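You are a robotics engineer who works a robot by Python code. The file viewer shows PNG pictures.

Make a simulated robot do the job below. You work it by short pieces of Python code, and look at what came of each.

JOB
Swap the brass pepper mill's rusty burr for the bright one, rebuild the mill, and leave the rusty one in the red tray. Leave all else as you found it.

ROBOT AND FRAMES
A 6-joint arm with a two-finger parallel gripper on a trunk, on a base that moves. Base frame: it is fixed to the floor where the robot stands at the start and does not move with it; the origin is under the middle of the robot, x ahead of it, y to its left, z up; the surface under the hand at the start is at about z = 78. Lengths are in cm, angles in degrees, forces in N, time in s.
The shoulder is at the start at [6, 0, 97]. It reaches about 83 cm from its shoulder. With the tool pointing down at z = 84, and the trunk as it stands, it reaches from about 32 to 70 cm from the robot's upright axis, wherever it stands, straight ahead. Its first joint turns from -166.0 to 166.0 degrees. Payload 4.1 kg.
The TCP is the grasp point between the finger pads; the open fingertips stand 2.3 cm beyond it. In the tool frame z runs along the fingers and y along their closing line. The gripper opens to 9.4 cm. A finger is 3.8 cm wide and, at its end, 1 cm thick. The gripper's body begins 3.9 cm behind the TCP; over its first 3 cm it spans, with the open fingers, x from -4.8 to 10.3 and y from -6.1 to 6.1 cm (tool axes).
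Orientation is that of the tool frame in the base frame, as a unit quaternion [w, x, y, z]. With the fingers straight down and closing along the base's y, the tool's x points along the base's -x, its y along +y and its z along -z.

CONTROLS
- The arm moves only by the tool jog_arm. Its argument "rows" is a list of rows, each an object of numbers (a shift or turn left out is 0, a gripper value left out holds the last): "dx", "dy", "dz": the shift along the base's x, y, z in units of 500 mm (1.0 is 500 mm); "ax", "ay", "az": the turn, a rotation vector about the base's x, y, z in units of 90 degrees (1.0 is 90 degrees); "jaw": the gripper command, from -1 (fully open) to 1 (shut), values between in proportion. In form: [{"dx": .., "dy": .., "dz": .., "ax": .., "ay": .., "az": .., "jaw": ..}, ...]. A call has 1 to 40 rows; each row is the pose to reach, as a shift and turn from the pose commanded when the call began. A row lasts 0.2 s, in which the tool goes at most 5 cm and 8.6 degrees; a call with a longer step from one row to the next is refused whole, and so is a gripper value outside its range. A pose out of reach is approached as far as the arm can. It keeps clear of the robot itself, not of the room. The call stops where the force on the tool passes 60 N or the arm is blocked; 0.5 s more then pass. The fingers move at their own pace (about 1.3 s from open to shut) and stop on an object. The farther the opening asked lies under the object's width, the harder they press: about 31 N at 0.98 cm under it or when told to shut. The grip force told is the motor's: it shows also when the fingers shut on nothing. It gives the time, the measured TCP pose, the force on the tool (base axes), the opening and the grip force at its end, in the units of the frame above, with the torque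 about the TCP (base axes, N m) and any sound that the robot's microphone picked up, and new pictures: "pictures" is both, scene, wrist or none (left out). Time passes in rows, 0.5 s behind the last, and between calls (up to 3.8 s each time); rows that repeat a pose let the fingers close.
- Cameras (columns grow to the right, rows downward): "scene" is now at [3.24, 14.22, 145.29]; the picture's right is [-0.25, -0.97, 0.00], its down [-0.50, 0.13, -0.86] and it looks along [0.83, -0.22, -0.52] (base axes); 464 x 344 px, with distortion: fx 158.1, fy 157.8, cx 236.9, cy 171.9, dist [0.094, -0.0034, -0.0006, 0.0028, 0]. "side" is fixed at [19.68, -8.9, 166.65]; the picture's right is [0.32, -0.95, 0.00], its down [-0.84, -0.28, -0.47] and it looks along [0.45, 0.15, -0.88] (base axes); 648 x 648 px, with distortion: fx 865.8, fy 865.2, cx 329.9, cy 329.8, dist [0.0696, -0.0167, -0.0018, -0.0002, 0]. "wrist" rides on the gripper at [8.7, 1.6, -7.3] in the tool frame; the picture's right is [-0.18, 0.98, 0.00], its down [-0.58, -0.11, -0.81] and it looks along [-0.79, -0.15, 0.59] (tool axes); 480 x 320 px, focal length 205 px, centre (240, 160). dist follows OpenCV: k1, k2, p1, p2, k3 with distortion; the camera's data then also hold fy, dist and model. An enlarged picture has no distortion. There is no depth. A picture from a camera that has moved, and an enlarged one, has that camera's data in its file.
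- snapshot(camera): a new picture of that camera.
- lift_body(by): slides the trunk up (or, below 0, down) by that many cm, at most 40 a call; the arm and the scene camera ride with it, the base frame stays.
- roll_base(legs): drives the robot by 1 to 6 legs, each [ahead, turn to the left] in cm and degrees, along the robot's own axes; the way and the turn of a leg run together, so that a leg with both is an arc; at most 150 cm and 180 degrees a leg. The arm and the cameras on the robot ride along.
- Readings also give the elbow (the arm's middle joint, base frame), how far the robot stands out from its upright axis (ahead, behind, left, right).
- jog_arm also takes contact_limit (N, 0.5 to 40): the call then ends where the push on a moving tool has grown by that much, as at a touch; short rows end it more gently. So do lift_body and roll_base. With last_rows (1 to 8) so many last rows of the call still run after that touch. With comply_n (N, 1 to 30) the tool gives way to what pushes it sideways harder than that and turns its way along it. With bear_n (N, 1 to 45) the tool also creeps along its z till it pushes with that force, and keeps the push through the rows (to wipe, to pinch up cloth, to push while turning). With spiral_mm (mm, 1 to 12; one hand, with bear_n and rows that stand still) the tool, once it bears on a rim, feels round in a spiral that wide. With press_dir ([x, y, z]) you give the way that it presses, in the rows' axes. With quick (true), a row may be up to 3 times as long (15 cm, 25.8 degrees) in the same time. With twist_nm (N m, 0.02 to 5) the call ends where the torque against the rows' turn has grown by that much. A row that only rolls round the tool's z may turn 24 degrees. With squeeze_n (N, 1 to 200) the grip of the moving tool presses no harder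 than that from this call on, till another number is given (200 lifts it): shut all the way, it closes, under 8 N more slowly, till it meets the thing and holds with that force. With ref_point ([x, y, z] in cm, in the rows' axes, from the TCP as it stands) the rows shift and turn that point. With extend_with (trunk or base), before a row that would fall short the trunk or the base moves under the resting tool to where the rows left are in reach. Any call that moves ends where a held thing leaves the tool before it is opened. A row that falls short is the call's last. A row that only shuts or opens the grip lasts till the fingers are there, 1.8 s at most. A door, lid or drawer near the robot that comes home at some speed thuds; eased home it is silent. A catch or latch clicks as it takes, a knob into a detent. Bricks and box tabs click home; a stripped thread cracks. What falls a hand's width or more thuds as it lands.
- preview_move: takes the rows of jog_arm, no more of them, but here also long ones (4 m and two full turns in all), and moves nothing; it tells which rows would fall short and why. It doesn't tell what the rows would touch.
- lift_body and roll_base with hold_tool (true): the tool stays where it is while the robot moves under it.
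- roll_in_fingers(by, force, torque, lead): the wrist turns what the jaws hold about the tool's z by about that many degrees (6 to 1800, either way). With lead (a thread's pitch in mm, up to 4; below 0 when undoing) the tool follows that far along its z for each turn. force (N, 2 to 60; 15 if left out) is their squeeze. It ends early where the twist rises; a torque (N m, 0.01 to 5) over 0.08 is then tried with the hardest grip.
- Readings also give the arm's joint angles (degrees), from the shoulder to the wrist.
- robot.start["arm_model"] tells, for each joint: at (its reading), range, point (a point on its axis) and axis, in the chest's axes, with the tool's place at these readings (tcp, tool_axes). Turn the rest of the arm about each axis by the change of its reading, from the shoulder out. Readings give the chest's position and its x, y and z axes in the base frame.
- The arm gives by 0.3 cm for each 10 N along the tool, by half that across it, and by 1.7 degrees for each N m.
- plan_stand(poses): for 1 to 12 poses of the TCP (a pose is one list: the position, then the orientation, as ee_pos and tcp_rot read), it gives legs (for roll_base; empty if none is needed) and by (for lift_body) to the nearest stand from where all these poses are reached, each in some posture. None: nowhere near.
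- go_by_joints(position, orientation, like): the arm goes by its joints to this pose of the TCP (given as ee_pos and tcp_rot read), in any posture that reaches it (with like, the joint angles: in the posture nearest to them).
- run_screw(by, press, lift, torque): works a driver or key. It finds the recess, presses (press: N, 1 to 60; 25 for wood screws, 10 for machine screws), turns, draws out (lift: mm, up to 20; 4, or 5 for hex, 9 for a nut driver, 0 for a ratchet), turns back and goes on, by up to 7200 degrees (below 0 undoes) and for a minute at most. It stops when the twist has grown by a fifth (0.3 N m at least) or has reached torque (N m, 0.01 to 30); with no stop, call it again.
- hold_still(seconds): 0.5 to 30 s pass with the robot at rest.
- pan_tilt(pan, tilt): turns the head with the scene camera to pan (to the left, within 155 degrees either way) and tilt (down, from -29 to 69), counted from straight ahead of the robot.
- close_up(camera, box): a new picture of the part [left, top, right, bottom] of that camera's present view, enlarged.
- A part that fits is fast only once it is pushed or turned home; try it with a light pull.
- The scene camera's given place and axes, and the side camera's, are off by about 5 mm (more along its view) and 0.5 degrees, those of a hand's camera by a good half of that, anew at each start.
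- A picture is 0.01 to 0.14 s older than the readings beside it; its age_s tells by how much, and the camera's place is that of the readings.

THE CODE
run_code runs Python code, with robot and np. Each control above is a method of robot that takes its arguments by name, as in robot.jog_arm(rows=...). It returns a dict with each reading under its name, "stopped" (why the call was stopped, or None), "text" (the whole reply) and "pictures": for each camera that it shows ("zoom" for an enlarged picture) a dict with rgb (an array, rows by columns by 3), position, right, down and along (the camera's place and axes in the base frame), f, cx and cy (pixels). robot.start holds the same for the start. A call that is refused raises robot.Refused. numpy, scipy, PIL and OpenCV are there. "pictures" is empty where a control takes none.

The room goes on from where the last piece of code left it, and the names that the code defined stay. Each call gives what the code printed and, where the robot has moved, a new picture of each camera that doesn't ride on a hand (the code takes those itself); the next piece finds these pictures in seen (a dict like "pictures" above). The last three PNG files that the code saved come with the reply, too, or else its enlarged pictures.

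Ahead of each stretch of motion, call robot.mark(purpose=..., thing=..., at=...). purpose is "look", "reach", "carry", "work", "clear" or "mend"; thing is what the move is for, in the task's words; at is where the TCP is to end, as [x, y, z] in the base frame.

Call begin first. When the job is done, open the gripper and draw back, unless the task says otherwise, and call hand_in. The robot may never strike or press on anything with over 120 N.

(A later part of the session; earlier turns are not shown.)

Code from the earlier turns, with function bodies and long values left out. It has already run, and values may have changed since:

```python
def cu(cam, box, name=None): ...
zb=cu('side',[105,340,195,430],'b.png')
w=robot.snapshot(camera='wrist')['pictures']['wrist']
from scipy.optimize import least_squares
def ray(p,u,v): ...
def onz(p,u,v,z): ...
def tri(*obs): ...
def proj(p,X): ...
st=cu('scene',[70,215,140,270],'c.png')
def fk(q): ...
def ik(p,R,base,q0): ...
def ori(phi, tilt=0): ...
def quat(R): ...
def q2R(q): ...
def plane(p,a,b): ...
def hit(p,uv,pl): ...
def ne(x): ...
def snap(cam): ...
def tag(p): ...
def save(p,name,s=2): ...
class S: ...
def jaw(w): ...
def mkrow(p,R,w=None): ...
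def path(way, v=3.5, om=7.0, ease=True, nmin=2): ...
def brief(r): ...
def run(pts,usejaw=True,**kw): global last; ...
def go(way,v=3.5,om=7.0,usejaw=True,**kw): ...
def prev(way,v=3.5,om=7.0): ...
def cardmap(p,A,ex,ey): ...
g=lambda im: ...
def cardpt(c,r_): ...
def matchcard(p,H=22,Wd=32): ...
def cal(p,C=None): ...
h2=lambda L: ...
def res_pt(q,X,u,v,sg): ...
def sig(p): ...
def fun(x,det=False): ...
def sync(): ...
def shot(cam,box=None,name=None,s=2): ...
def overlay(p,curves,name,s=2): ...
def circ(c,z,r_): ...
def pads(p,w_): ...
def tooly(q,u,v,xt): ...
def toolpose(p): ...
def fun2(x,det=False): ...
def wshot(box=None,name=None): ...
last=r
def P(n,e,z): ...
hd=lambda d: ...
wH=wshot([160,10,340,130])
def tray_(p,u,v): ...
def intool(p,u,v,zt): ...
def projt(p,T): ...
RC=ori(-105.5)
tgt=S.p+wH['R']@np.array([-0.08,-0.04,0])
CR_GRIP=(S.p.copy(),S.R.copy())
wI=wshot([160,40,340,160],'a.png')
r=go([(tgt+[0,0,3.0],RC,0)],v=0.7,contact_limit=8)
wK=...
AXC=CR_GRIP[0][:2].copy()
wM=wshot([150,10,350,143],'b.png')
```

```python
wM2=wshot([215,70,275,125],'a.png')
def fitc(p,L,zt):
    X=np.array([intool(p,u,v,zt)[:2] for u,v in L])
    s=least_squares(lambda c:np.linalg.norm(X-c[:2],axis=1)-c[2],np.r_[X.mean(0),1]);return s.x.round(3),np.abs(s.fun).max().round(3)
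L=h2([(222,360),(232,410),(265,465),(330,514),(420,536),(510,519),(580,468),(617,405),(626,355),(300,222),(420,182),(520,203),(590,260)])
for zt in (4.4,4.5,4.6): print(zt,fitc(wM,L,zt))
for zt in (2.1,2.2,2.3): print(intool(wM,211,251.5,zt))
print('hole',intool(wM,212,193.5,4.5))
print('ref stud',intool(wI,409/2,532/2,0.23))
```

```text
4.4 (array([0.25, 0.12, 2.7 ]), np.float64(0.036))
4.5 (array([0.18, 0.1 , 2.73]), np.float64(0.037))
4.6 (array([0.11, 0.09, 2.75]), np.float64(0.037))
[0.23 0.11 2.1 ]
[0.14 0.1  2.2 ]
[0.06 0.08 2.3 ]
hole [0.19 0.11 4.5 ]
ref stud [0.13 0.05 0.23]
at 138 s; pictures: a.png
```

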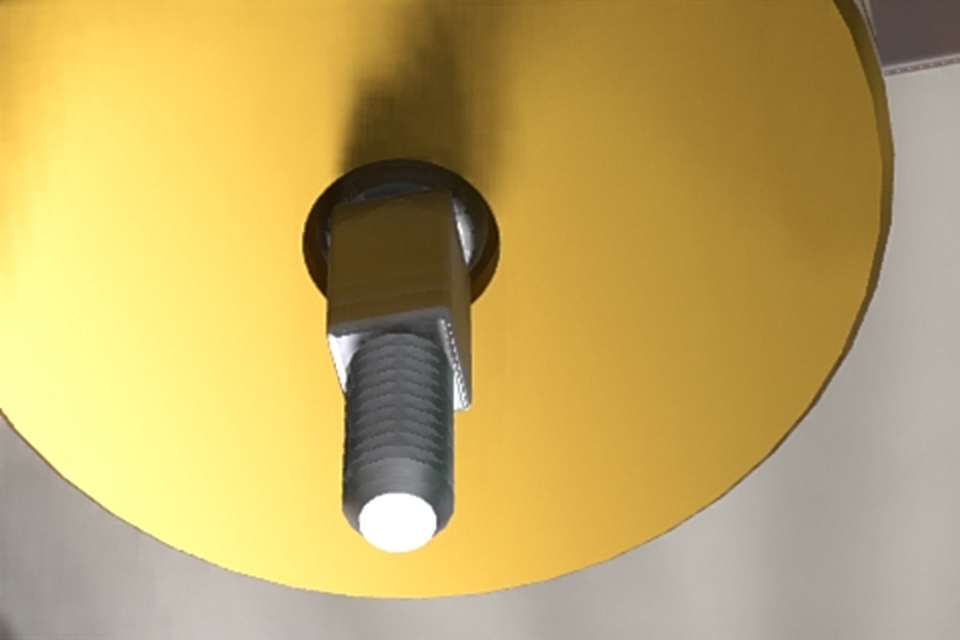

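```python
tgt=S.p+wM['R']@np.array([0.08,0.07,0]);tgt[2]=91.3
go([(tgt+[0,0,2.5],RC,6.8),(tgt,RC,6.5)],v=1.8)
run([(tgt,RC,0.0)]*2)
BD_GRIP=(S.p.copy(),S.R.copy())
wN=wshot([130,50,370,210],'a.png');print(wN['ee'])
robot.mark(purpose='carry',thing="pepper mill's brass body",at=list(map(float,P(53,3.5,85.8))))
r=go([(tgt+[0,0,11.8],RC,0)],v=1.0,contact_limit=10)
wO=wshot([130,50,370,210],'b.png');print(wO['ee'])
sO=shot('scene',[225,180,285,235],'c.png')
```

```text
t 139.2 ee [56.91, 4.36, 91.26] err [-0.01 -0.1  -0.04] rot err [0.  0.  0.1] F [-0.2, -0.7, -0.8] T [-0.02, -0.03, 0.01] w 6.51 gf 0.0 stop None q [9.2, 30.8, 0.0, 87.9, 0.1, 61.3, -98.5]
    joints allow a turn about the tool's z of: [270.0, -70.0]
t 140.6 ee [56.9, 4.37, 91.28] err [-0.02 -0.09 -0.02] rot err [-0.  -0.2  0.1] F [-0.1, -0.6, 0.5] T [-0.01, 0.0, 0.03] w 5.6 gf 30.3 stop None q [9.2, 30.7, 0.0, 88.0, 0.1, 61.2, -98.5]
    mean force: [-0.04, 0.16, -0.2]
    joints allow a turn about the tool's z of: [270.0, -70.0]
[56.8   4.4  91.46]
t 146.0 ee [57.0, 4.33, 103.12] err [ 0.08 -0.13  0.02] rot err [-0.  -0.2  0.1] F [0.6, -0.6, -1.6] T [0.01, 0.03, -0.01] w 5.6 gf 31.1 stop None q [9.1, 25.2, 0.0, 75.9, 0.1, 78.9, -98.4]
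    joints allow a turn about the tool's z of: [270.0, -70.0]
[ 56.87   4.48 103.11]
at 146 s; pictures: scene, side, a.png, b.png, c.png
```

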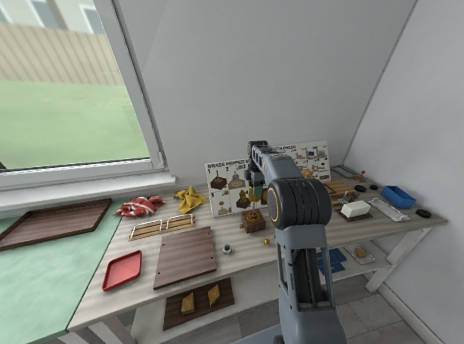

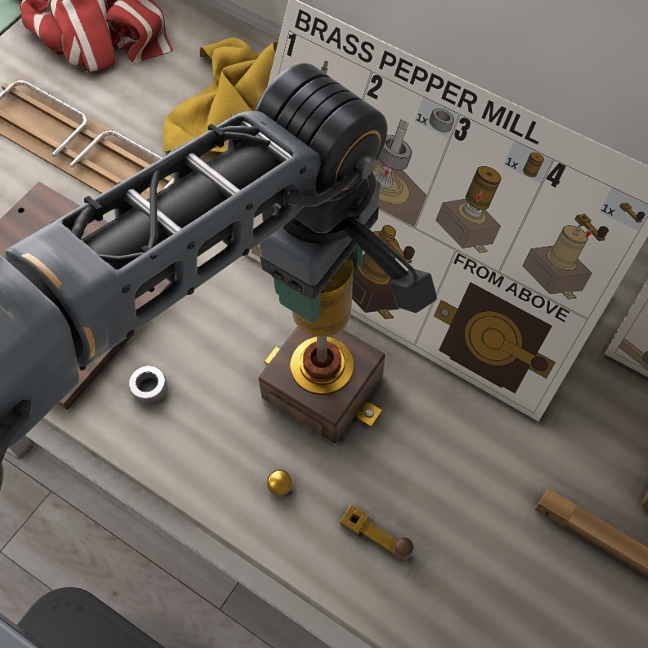

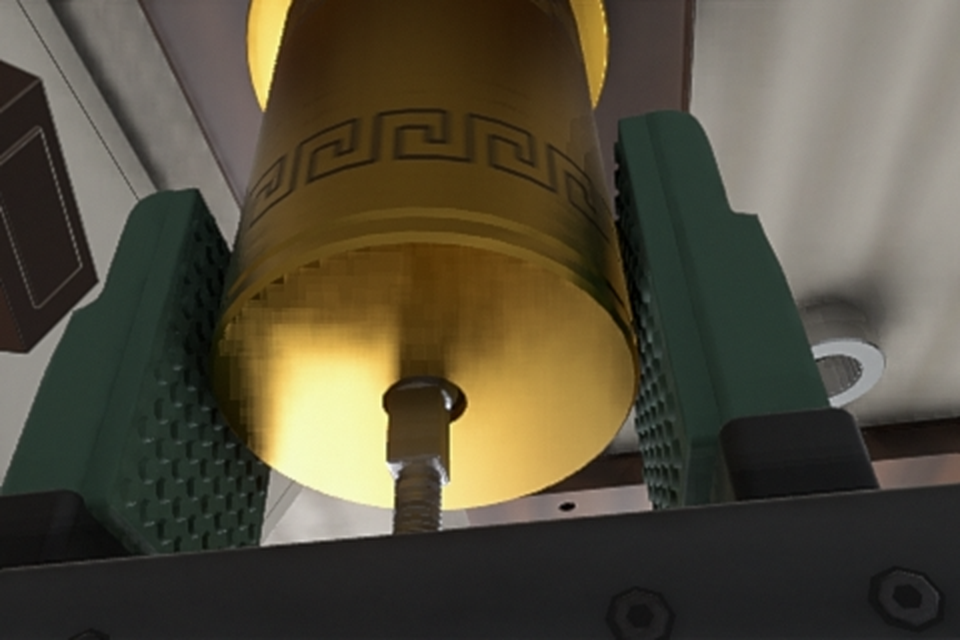

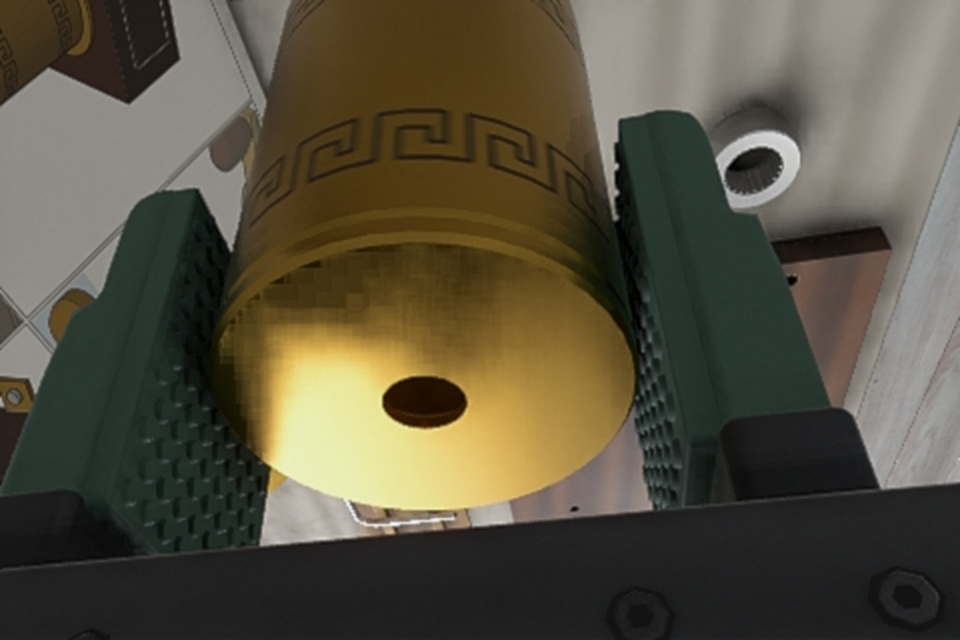

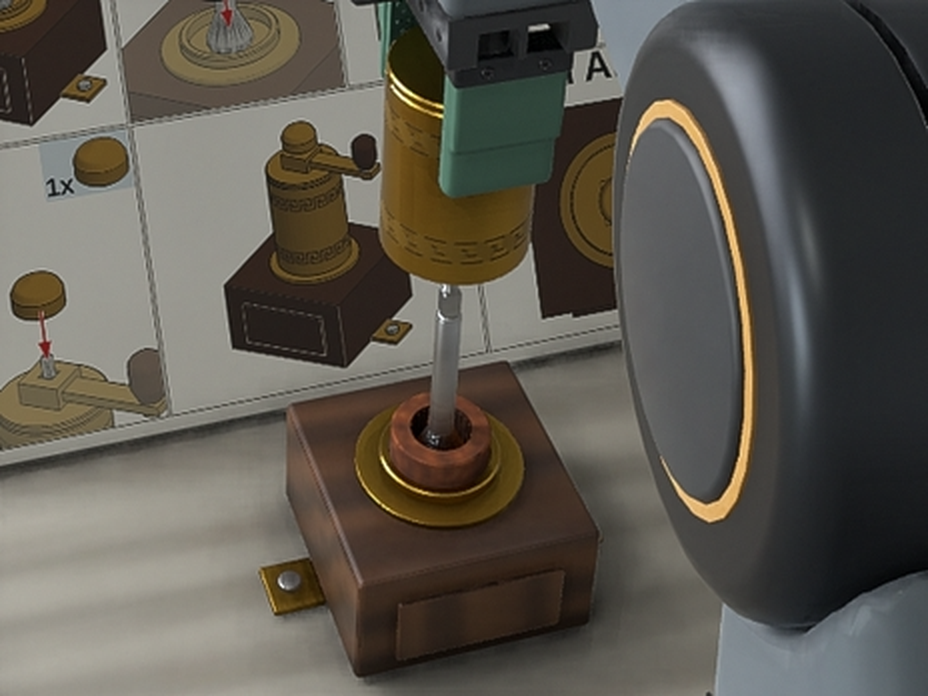

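```python
print('post',ne(onz(cal(w),200,118,79.5)))
go([(P(53.6,13,103),RC,0),(P(53,5,96),RC,0),(P(53,4,87.0),RC,0)],v=3.2)
go([(P(53,4,85.0),RC,0)],v=0.3,contact_limit=4)
wP=wshot([130,50,370,210],'a.png');print(wP['ee'])
zP=shot('side',[268,300,376,408],'c.png')
sP=shot('scene',[232,195,275,228],'b.png')
```

```text
post [ 66.89 -19.5   79.5 ]
t 148.3 ee [52.32, -9.82, 86.89] err [ 0.02 -0.33 -0.11] rot err [-0.  -0.2  0.1] F [0.8, 0.7, -2.1] T [0.0, 0.0, 0.0] w 5.6 gf 30.4 stop None q [25.0, 40.1, 0.0, 80.2, 0.1, 59.7, -114.3]
    joints allow a turn about the tool's z of: [280.0, -50.0]
t 150.5 ee [52.45, -9.59, 85.51] err [0. 0. 0.] rot err [0. 0. 0.] F [0.3, 0.1, -2.0] T [-0.03, 0.03, -0.01] w 5.6 gf 31.4 stop stopped in row 8: the force on the tool changed by as much as was asked; the commanded pose now lies on the row's line, as far along as the tool got q [25.0, 41.4, 0.0, 80.7, 0.1, 57.9, -114.3]
    joints allow a turn about the tool's z of: [280.0, -50.0]
    stopped in row 8: the force on the tool changed by as much as was asked; the commanded pose now lies on the row's line, as far along as the tool got
[52.32 -9.63 85.52]
at 151 s; pictures: scene, side, a.png, c.png, b.png
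```

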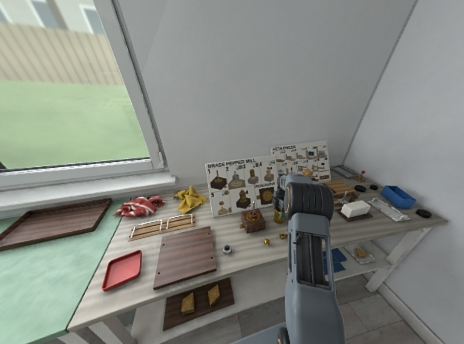

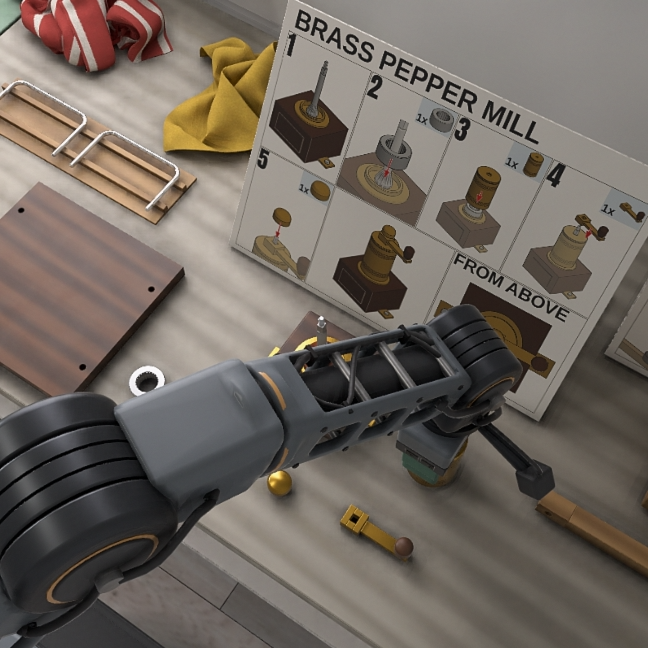

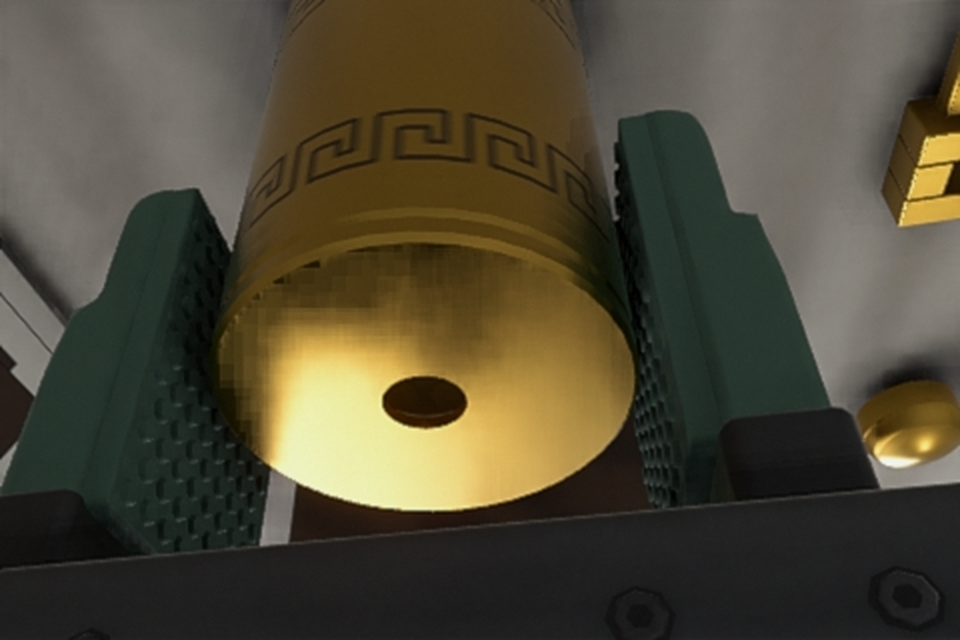

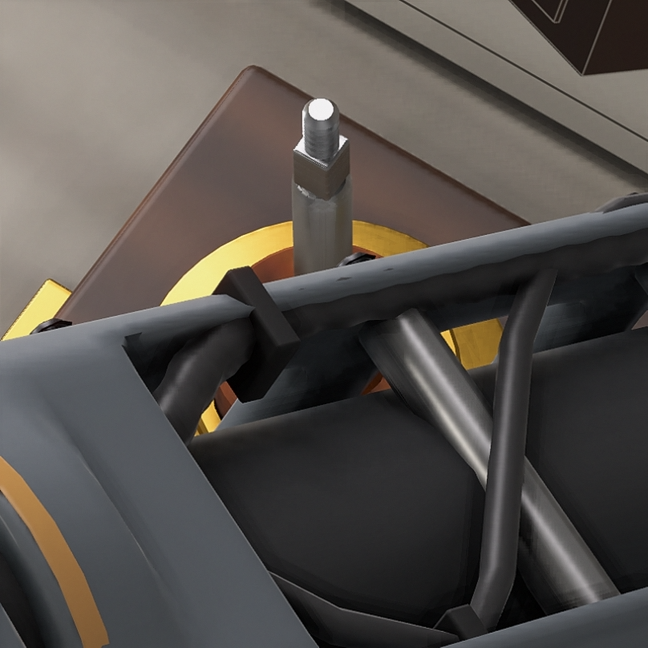

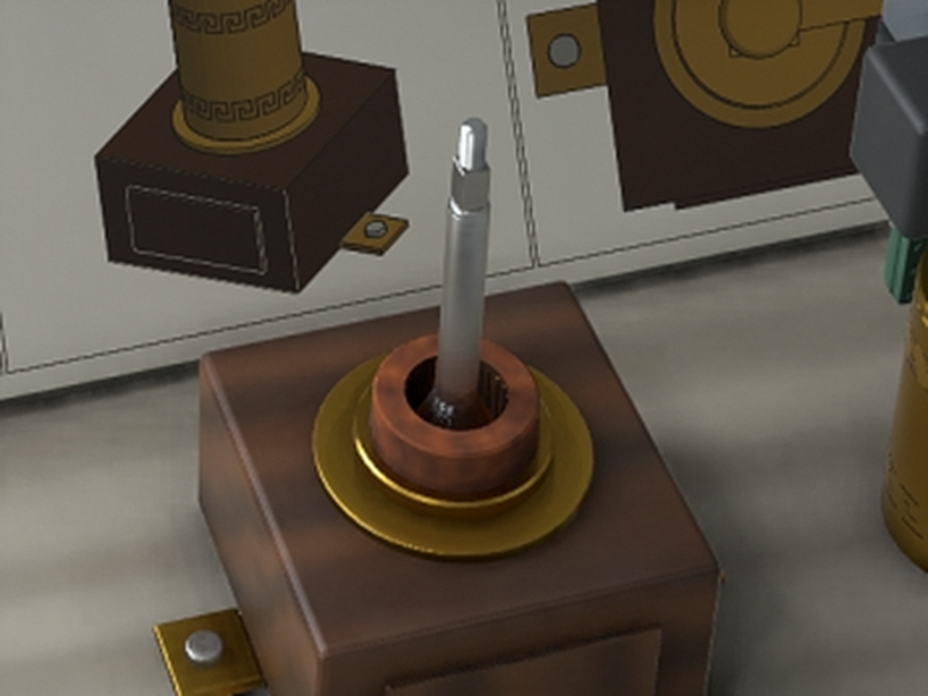

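```python
def fitw(p,L,z):
    X=np.array([onz(cal(p),u,v,z)[:2] for u,v in L])
    s=least_squares(lambda c:np.linalg.norm(X-c[:2],axis=1)-c[2],np.r_[X.mean(0),1]);return s.x.round(2),np.abs(s.fun).max().round(2)
Lb=[(170,315),(185,262),(230,210),(300,185),(370,200),(420,245),(432,295),(415,355),(370,400),(300,421),(230,408),(185,365)]
for z in (79.8,80,80.2): print('bright top',z,fitw(zb,Lb,z))
print('bright bottom',fitw(zb,[(205,410),(250,450),(310,463),(370,450),(420,410),(447,350)],78.05))
print('inner',fitw(zb,[(219,305),(245,250),(305,226),(360,245),(381,293),(358,350),(295,374),(242,355)],80))
for z in (85.4,85.6,85.8,86): print('rusty top',z,fitw(sP,h2([(371,395),(385,360),(420,338),(490,341),(525,363),(539,397),(520,435),(455,456),(395,437)]),z))
for z in (84.1,84.3,84.5): print('collar',z,fitw(sP,h2([(355,440),(372,475),(410,498),(455,506),(505,495),(540,470),(552,440)]),z))
for z in (83.6,83.8): print('flange',z,fitw(sP,h2([(313,445),(330,395),(335,500),(390,540),(460,554),(530,540),(580,500),(593,455),(570,400)]),z))
for z in (94,94.2): print('tip',onz(cal(sP),236.5,61,z))
```

```text
bright top 79.8 (array([50.39, 22.6 ,  1.98]), np.float64(0.04))
bright top 80 (array([50.32, 22.53,  1.98]), np.float64(0.04))
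bright top 80.2 (array([50.25, 22.46,  1.97]), np.float64(0.04))
bright bottom (array([50.44, 22.67,  1.99]), np.float64(0.01))
inner (array([50.36, 22.56,  1.24]), np.float64(0.03))
rusty top 85.4 (array([57.08,  4.43,  2.  ]), np.float64(0.06))
rusty top 85.6 (array([56.93,  4.55,  1.99]), np.float64(0.06))
rusty top 85.8 (array([56.77,  4.66,  1.98]), np.float64(0.06))
rusty top 86 (array([56.62,  4.78,  1.98]), np.float64(0.06))
collar 84.1 (array([57.19,  4.41,  2.42]), np.float64(0.06))
collar 84.3 (array([57.04,  4.53,  2.41]), np.float64(0.06))
collar 84.5 (array([56.88,  4.64,  2.4 ]), np.float64(0.06))
flange 83.6 (array([57.09,  4.39,  3.37]), np.float64(0.04))
flange 83.8 (array([56.95,  4.51,  3.36]), np.float64(0.04))
tip [57.12  4.42 94.  ]
tip [56.94  4.55 94.2 ]
at 151 s; pictures: none, as the robot has not moved
```

```python
S.p=P(53,4,85.52);S.R=RC;BD_SET=S.p.copy()
robot.mark(purpose='clear',thing="pepper mill's brass body",at=list(map(float,P(53,4,90))))
run([(S.p.copy(),RC,6.7)]*3)
wQ=wshot([130,50,370,210],'a.png')
AXT=np.array([56.97,4.48])
def hv(phi): return np.array([np.cos(np.radians(phi)),np.sin(np.radians(phi)),0])
RB=ori(-80,50)
BG=np.r_[AXT,87.38]-0.5*hv(-80)
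way=[(P(53,4,90.3),RC,6.7),(P(53.3,10,98),ori(-96,20),6.0),(np.r_[BG[:2],98.2],RB,5.2)]
prev(way+[(BG,RB,5.2)])
robot.mark(purpose='reach',thing="rusty burr",at=list(map(float,BG)))
go(way)
wR=wshot([150,30,350,163],'b.png');print(wR['ee'])
zR=shot('side',[230,250,420,440],'c.png')
```

```text
t 151.7 ee [52.45, -9.59, 85.5] err [ 0.15 -0.1  -0.02] rot err [0.  0.  0.1] F [0.1, 0.2, -0.4] T [0.0, -0.02, -0.01] w 6.68 gf 0.0 stop None q [24.9, 41.4, 0.0, 80.6, 0.1, 57.9, -114.3]
    mean force: [-0.12, 0.39, -0.19]
    joints allow a turn about the tool's z of: [280.0, -50.0]
every row is in reach
t 154.7 ee [56.96, 4.77, 98.26] err [ 0.08 -0.2   0.06] rot err [ 0.  -0.   0.1] F [0.3, 1.1, 0.2] T [0.0, 0.0, -0.01] w 5.18 gf 0.0 stop None q [-6.2, 19.8, 0.0, 103.5, -60.9, 56.1, -72.5]
    joints allow a turn about the tool's z of: [240.0, -100.0]
[56.79  4.89 98.34]
at 155 s; pictures: scene, side, a.png, b.png, c.png
```

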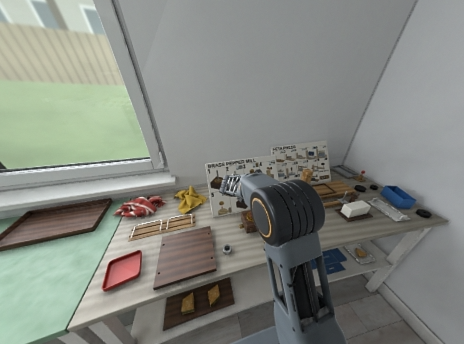

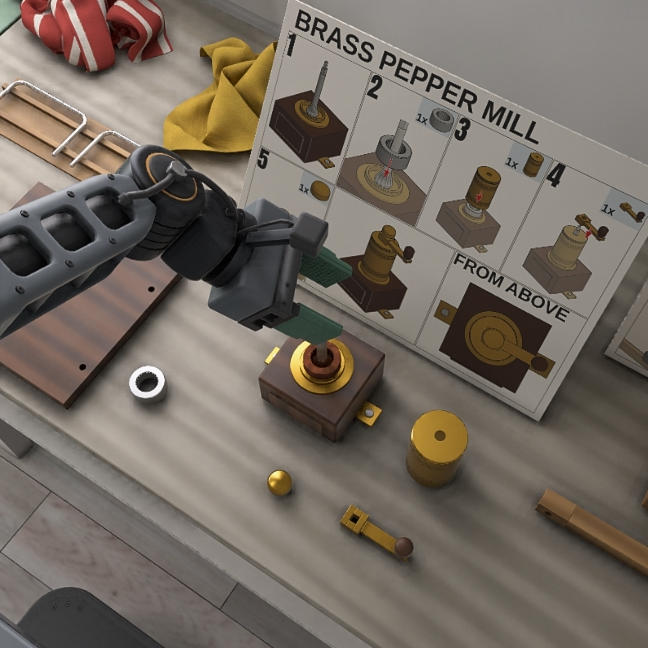

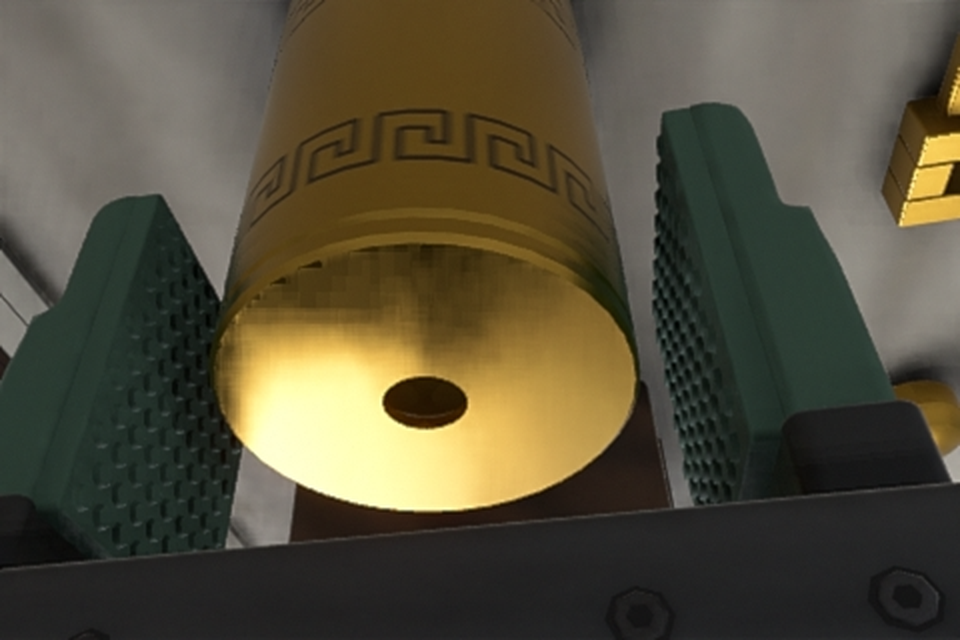

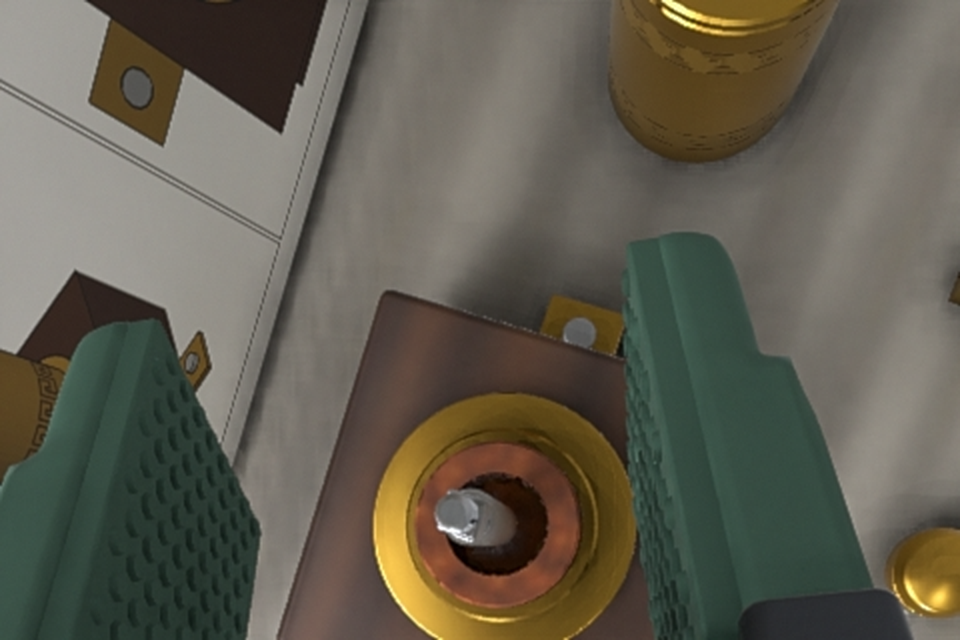

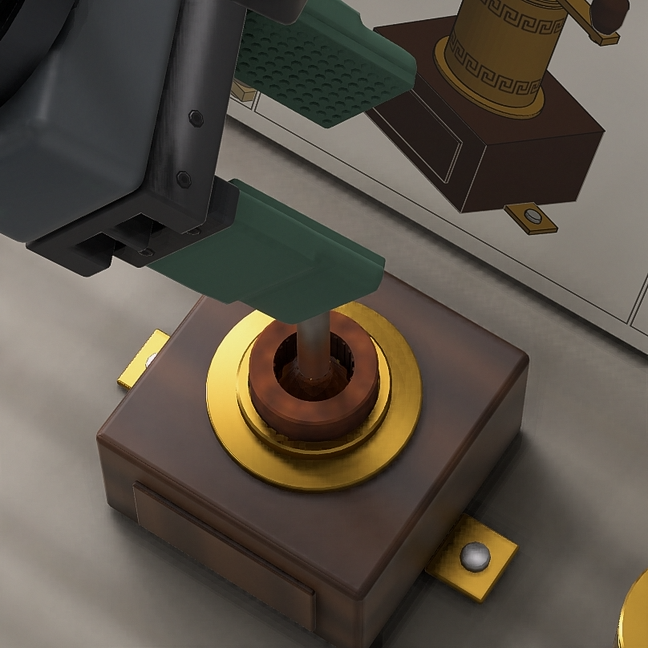

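```python
def rel(p,u,v,dz,R=None):
    R=S.R if R is None else R
    o,d=tray_(p,u,v);o=R@o;d=R@d;X=o+d*(dz-o[2])/d[2]
    y=R[:,1];h=np.cross([0,0,1],y);return np.array([X@h,X@y])
def fitr(p,L,dz,R=None):
    X=np.array([rel(p,u,v,dz,R) for u,v in L])
    s=least_squares(lambda c:np.linalg.norm(X-c[:2],axis=1)-c[2],np.r_[X.mean(0),1]);return s.x.round(2),np.abs(s.fun).max().round(2)
print(np.cross([0,0,1],RB[:,1]),hv(-80))
wR2=wshot([215,105,295,170],'a.png')
zr=98.25
print('tip',rel(wR,454/2,514/2,94.15-zr))
print('burr',fitr(wR,h2([(417,522),(438,466),(498,443),(556,466),(580,522),(558,582),(500,606),(440,581)]),85.6-zr))
print('flange',fitr(wR,h2([(374,520),(410,432),(504,393),(595,428),(400,603),(630,560),(600,610)]),83.8-zr))
```

```text
[ 0.17 -0.98  0.  ] [ 0.17 -0.98  0.  ]
tip [0.56 0.03]
burr (array([0.61, 0.05, 1.95]), np.float64(0.05))
flange (array([0.66, 0.03, 3.34]), np.float64(0.02))
at 155 s; pictures: a.png
```

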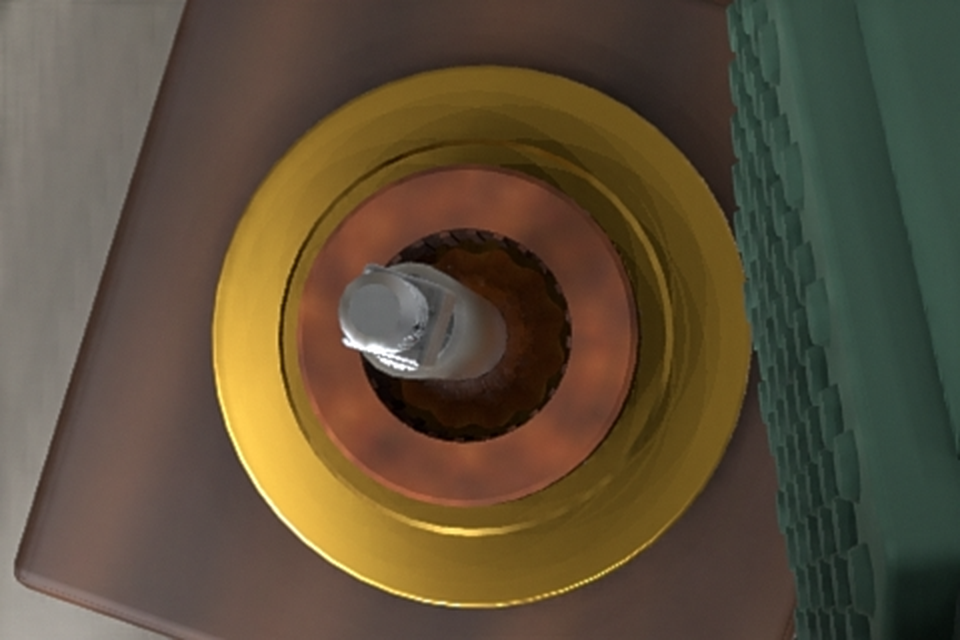

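```python
BG=S.p+0.07*hv(-80)+0.04*RB[:,1];BG[2]=87.38
go([(BG+[0,0,3],RB,5.2)],v=3)
go([(BG,RB,5.0)],v=0.6,contact_limit=5)
wS=wshot([170,70,330,177],'a.png');print(wS['ee'])
zS=shot('side',[268,300,376,408],'c.png')
```

```text
t 156.1 ee [56.94, 4.71, 90.37] err [ 0.08 -0.19 -0.01] rot err [ 0.  -0.   0.1] F [-1.4, 0.2, -0.2] T [0.0, -0.01, -0.01] w 5.18 gf 0.0 stop None q [-6.0, 27.8, 0.0, 107.1, -68.7, 51.0, -59.6]
    joints allow a turn about the tool's z of: [230.0, -110.0]
t 158.2 ee [56.8, 4.81, 87.43] err [-0.06 -0.09  0.05] rot err [ 0.  -0.   0.1] F [-0.8, 0.2, -0.6] T [-0.05, -0.03, -0.01] w 5.08 gf 0.1 stop None q [-6.1, 31.3, 0.0, 107.7, -71.8, 49.7, -54.6]
    joints allow a turn about the tool's z of: [220.0, -110.0]
[56.8   4.85 87.44]
at 158 s; pictures: scene, side, a.png, c.png
```

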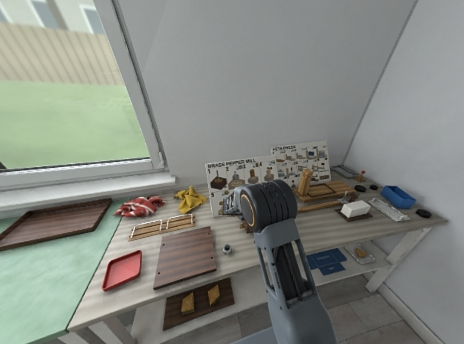

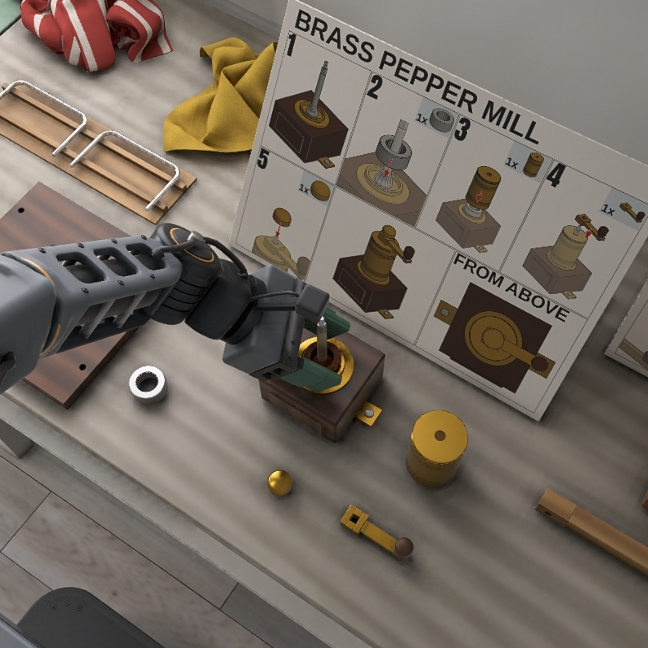

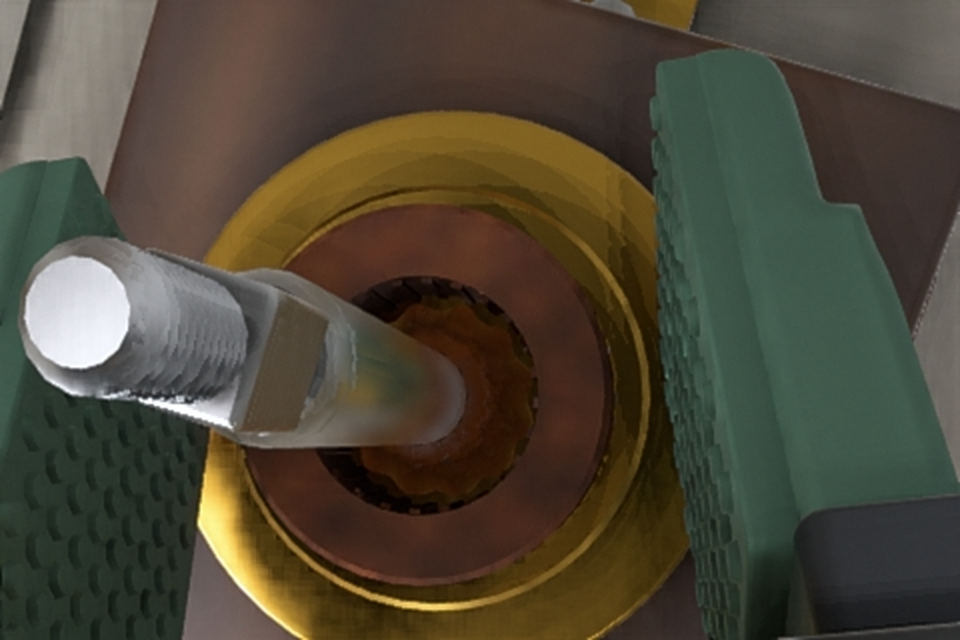

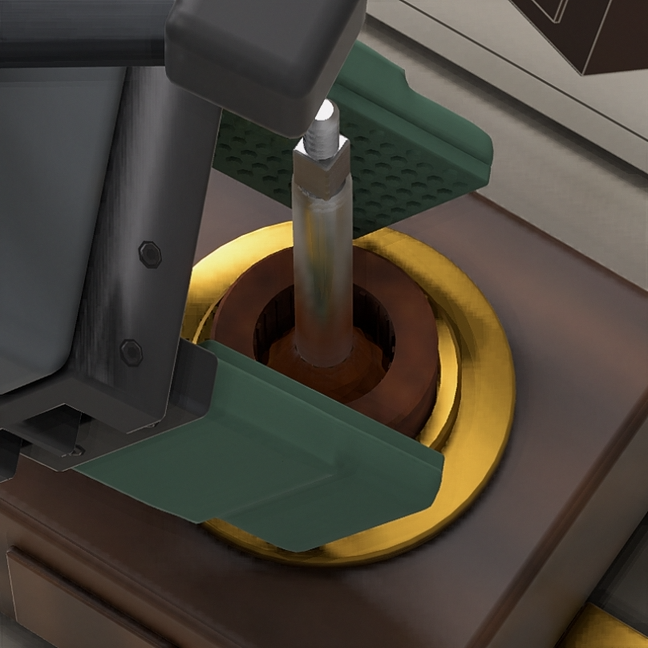

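```python
zr=87.4
print('tip',rel(wS,77/2,311/2,94.15-zr))
print('burr',fitr(wS,h2([(283,268),(350,218),(435,204),(520,232),(585,305),(607,395),(580,490),(510,560),(420,585),(330,560),(270,505),(246,450)]),85.6-zr))
print('collar',fitr(wS,h2([(340,208),(440,188),(550,230),(625,310),(649,400),(620,500),(540,580),(430,611),(330,587),(260,520)]),84.35-zr))
print('flange',fitr(wS,h2([(210,255),(310,152),(460,111),(560,130),(645,192),(200,525),(280,620),(640,612),(688,552)]),83.8-zr))
run([(S.p.copy(),RB,0.0)]*2)
RUST_GRIP=(S.p.copy(),S.R.copy())
wT=wshot([170,70,330,177],'a.png');print(wT['ee'])
zT=shot('side',[268,300,376,408],'c.png')
```

```text
tip [ 0.49 -0.  ]
burr (array([ 0.53, -0.02,  1.96]), np.float64(0.03))
collar (array([ 0.5 , -0.07,  2.41]), np.float64(0.07))
flange (array([0.52, 0.04, 3.36]), np.float64(0.04))
t 159.3 ee [56.8, 4.82, 87.42] err [-0.06 -0.08  0.04] rot err [ 0.  -0.   0.1] F [0.2, -0.2, 0.1] T [0.02, 0.01, -0.03] w 3.9 gf 31.0 stop None q [-6.1, 31.3, 0.0, 107.7, -71.8, 49.7, -54.5]
    mean force: [-0.12, -0.25, -0.08]
    joints allow a turn about the tool's z of: [220.0, -110.0]
[56.8   4.86 87.44]
at 159 s; pictures: scene, side, a.png, c.png
```

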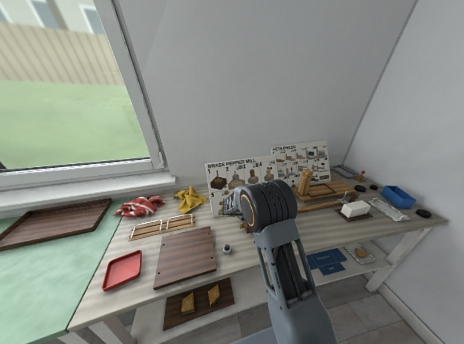

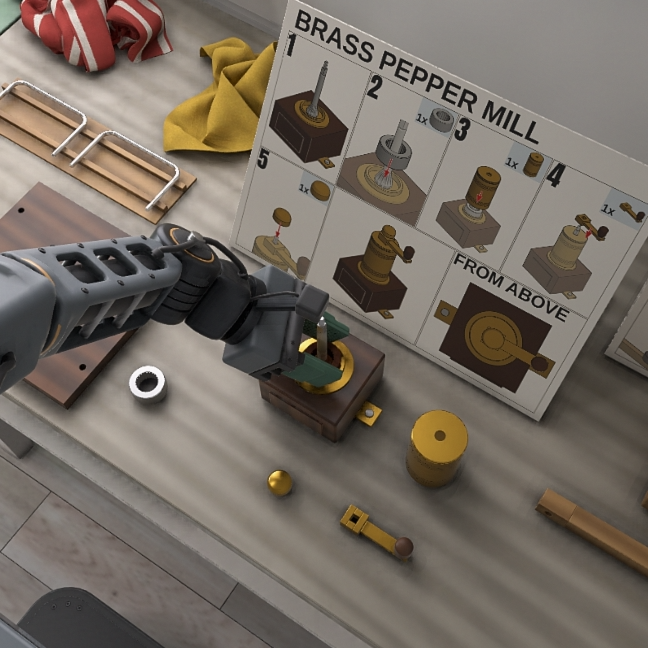

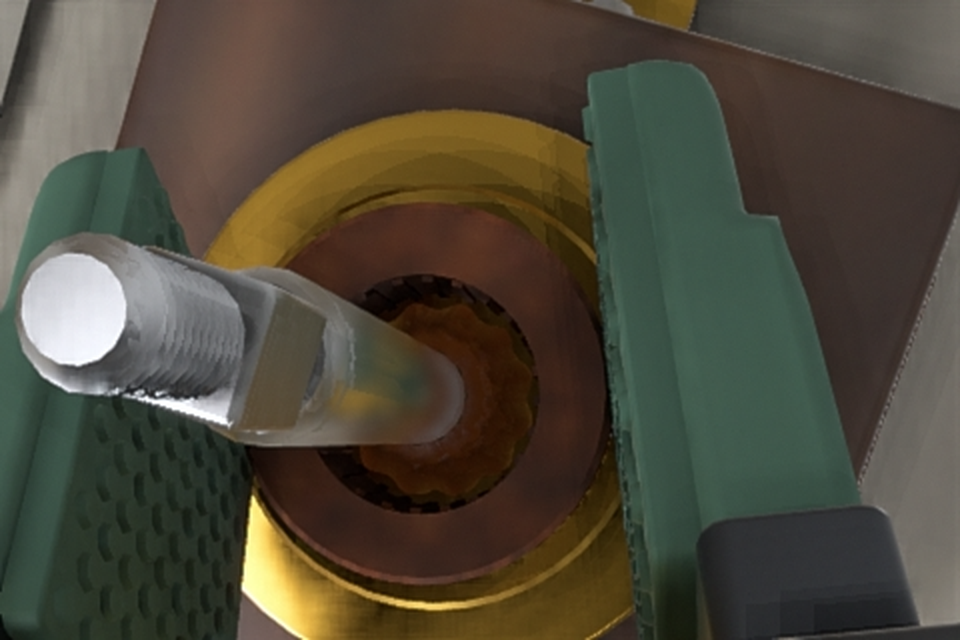

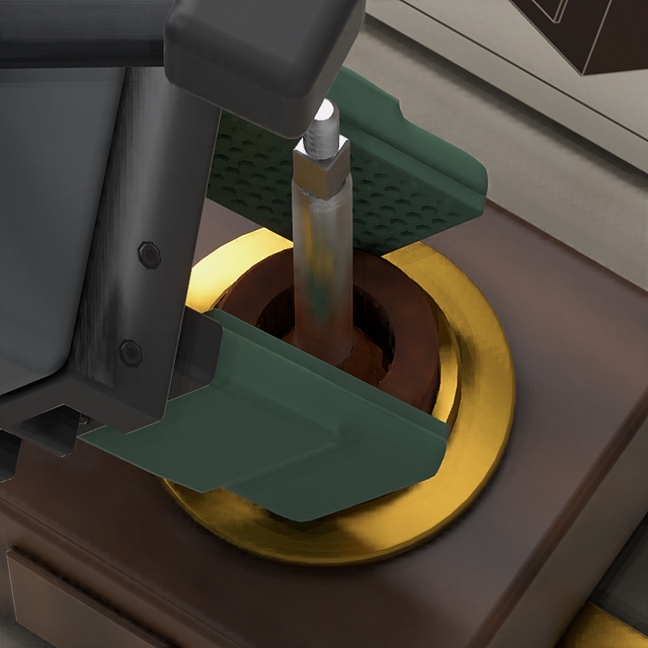

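```python
robot.mark(purpose='carry',thing="rusty burr",at=[65,60,81.9])
r=go([(BG+[0,0,11.8],RB,0)],v=1.0,contact_limit=10)
wU=wshot([170,70,330,177],'a.png');print(wU['ee'])
st2=shot('scene',[90,240,165,296],'b.png')
zU=shot('side',[268,300,376,408],'c.png')
```

```text
t 164.7 ee [56.93, 4.74, 99.15] err [ 0.07 -0.16 -0.03] rot err [ 0.  -0.   0.1] F [0.2, 0.3, -0.6] T [0.04, 0.0, -0.02] w 3.9 gf 30.7 stop None q [-6.1, 19.1, 0.0, 102.9, -60.1, 56.7, -73.9]
    joints allow a turn about the tool's z of: [240.0, -90.0]
[56.92  4.78 99.13]
at 165 s; pictures: scene, side, a.png, b.png, c.png
```

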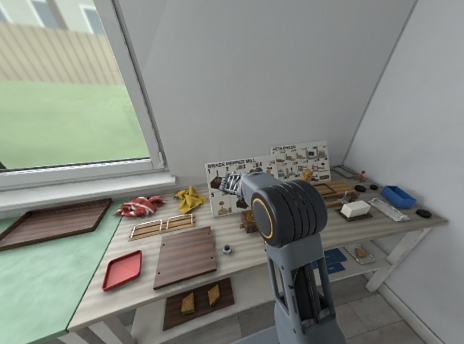

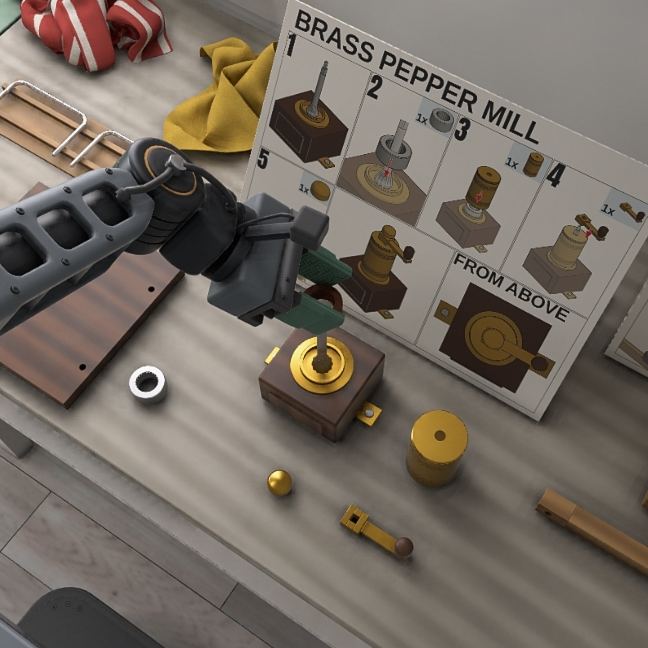

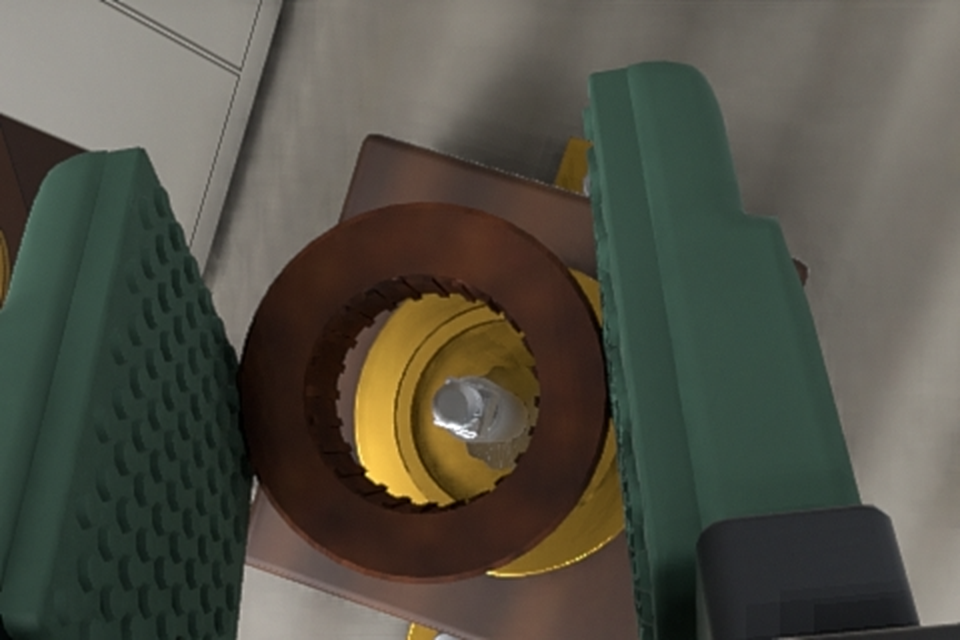

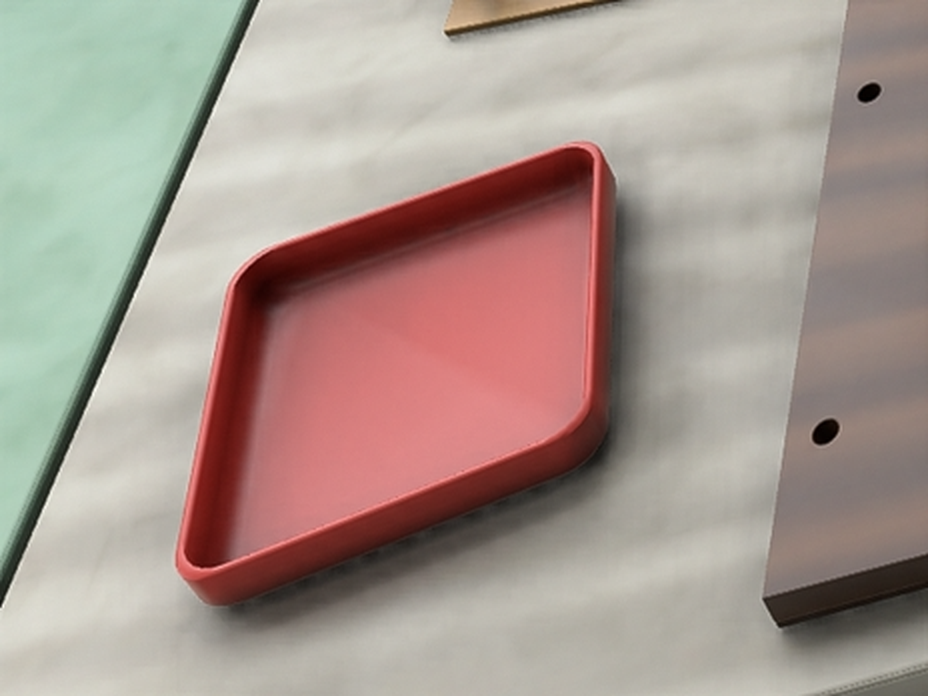

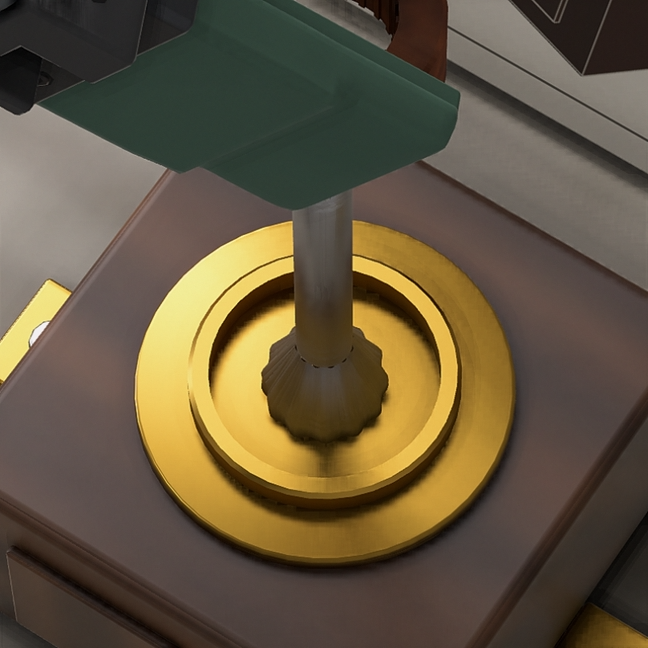

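```python
tc=np.array([onz(cal(st2),u/2,v/2,79.7) for u,v in [(238,260),(603,134),(590,425),(172,585)]]);print(tc,tc.mean(0))
tc0=np.array([onz(cal(st),u,v,79.7) for u,v in [(172,112),(322,93),(268,218),(90,240)]]);print(tc0.mean(0))
TC=tc.mean(0);RTt=ori(-30,50)
TP=np.r_[TC[:2],83.6]-0.5*hv(-30)
way=[([57.5,18,98.5],ori(-68,50),0),([62,50,91],ori(-38,50),0),(TP,RTt,0)]
prev(way+[(TP-[0,0,2],RTt,0)])
go(way,v=4.2)
wV=wshot(None,'a.png')
```

```text
[[70.28 65.76 79.7 ]
 [69.36 54.92 79.7 ]
 [58.64 55.86 79.7 ]
 [59.65 66.74 79.7 ]] [64.48 60.82 79.7 ]
[64.37 60.91 79.7 ]
every row is in reach
t 168.6 ee [64.19, 60.97, 83.56] err [ 0.14 -0.1  -0.04] rot err [-0.1  0.2  0.2] F [-0.1, 0.9, -0.7] T [-0.02, 0.03, 0.01] w 3.9 gf 30.7 stop None q [-60.7, 60.8, 0.0, 60.0, -58.3, 60.8, -73.1]
    joints allow a turn about the tool's z of: [240.0, -100.0]
at 169 s; pictures: scene, side, a.png
```

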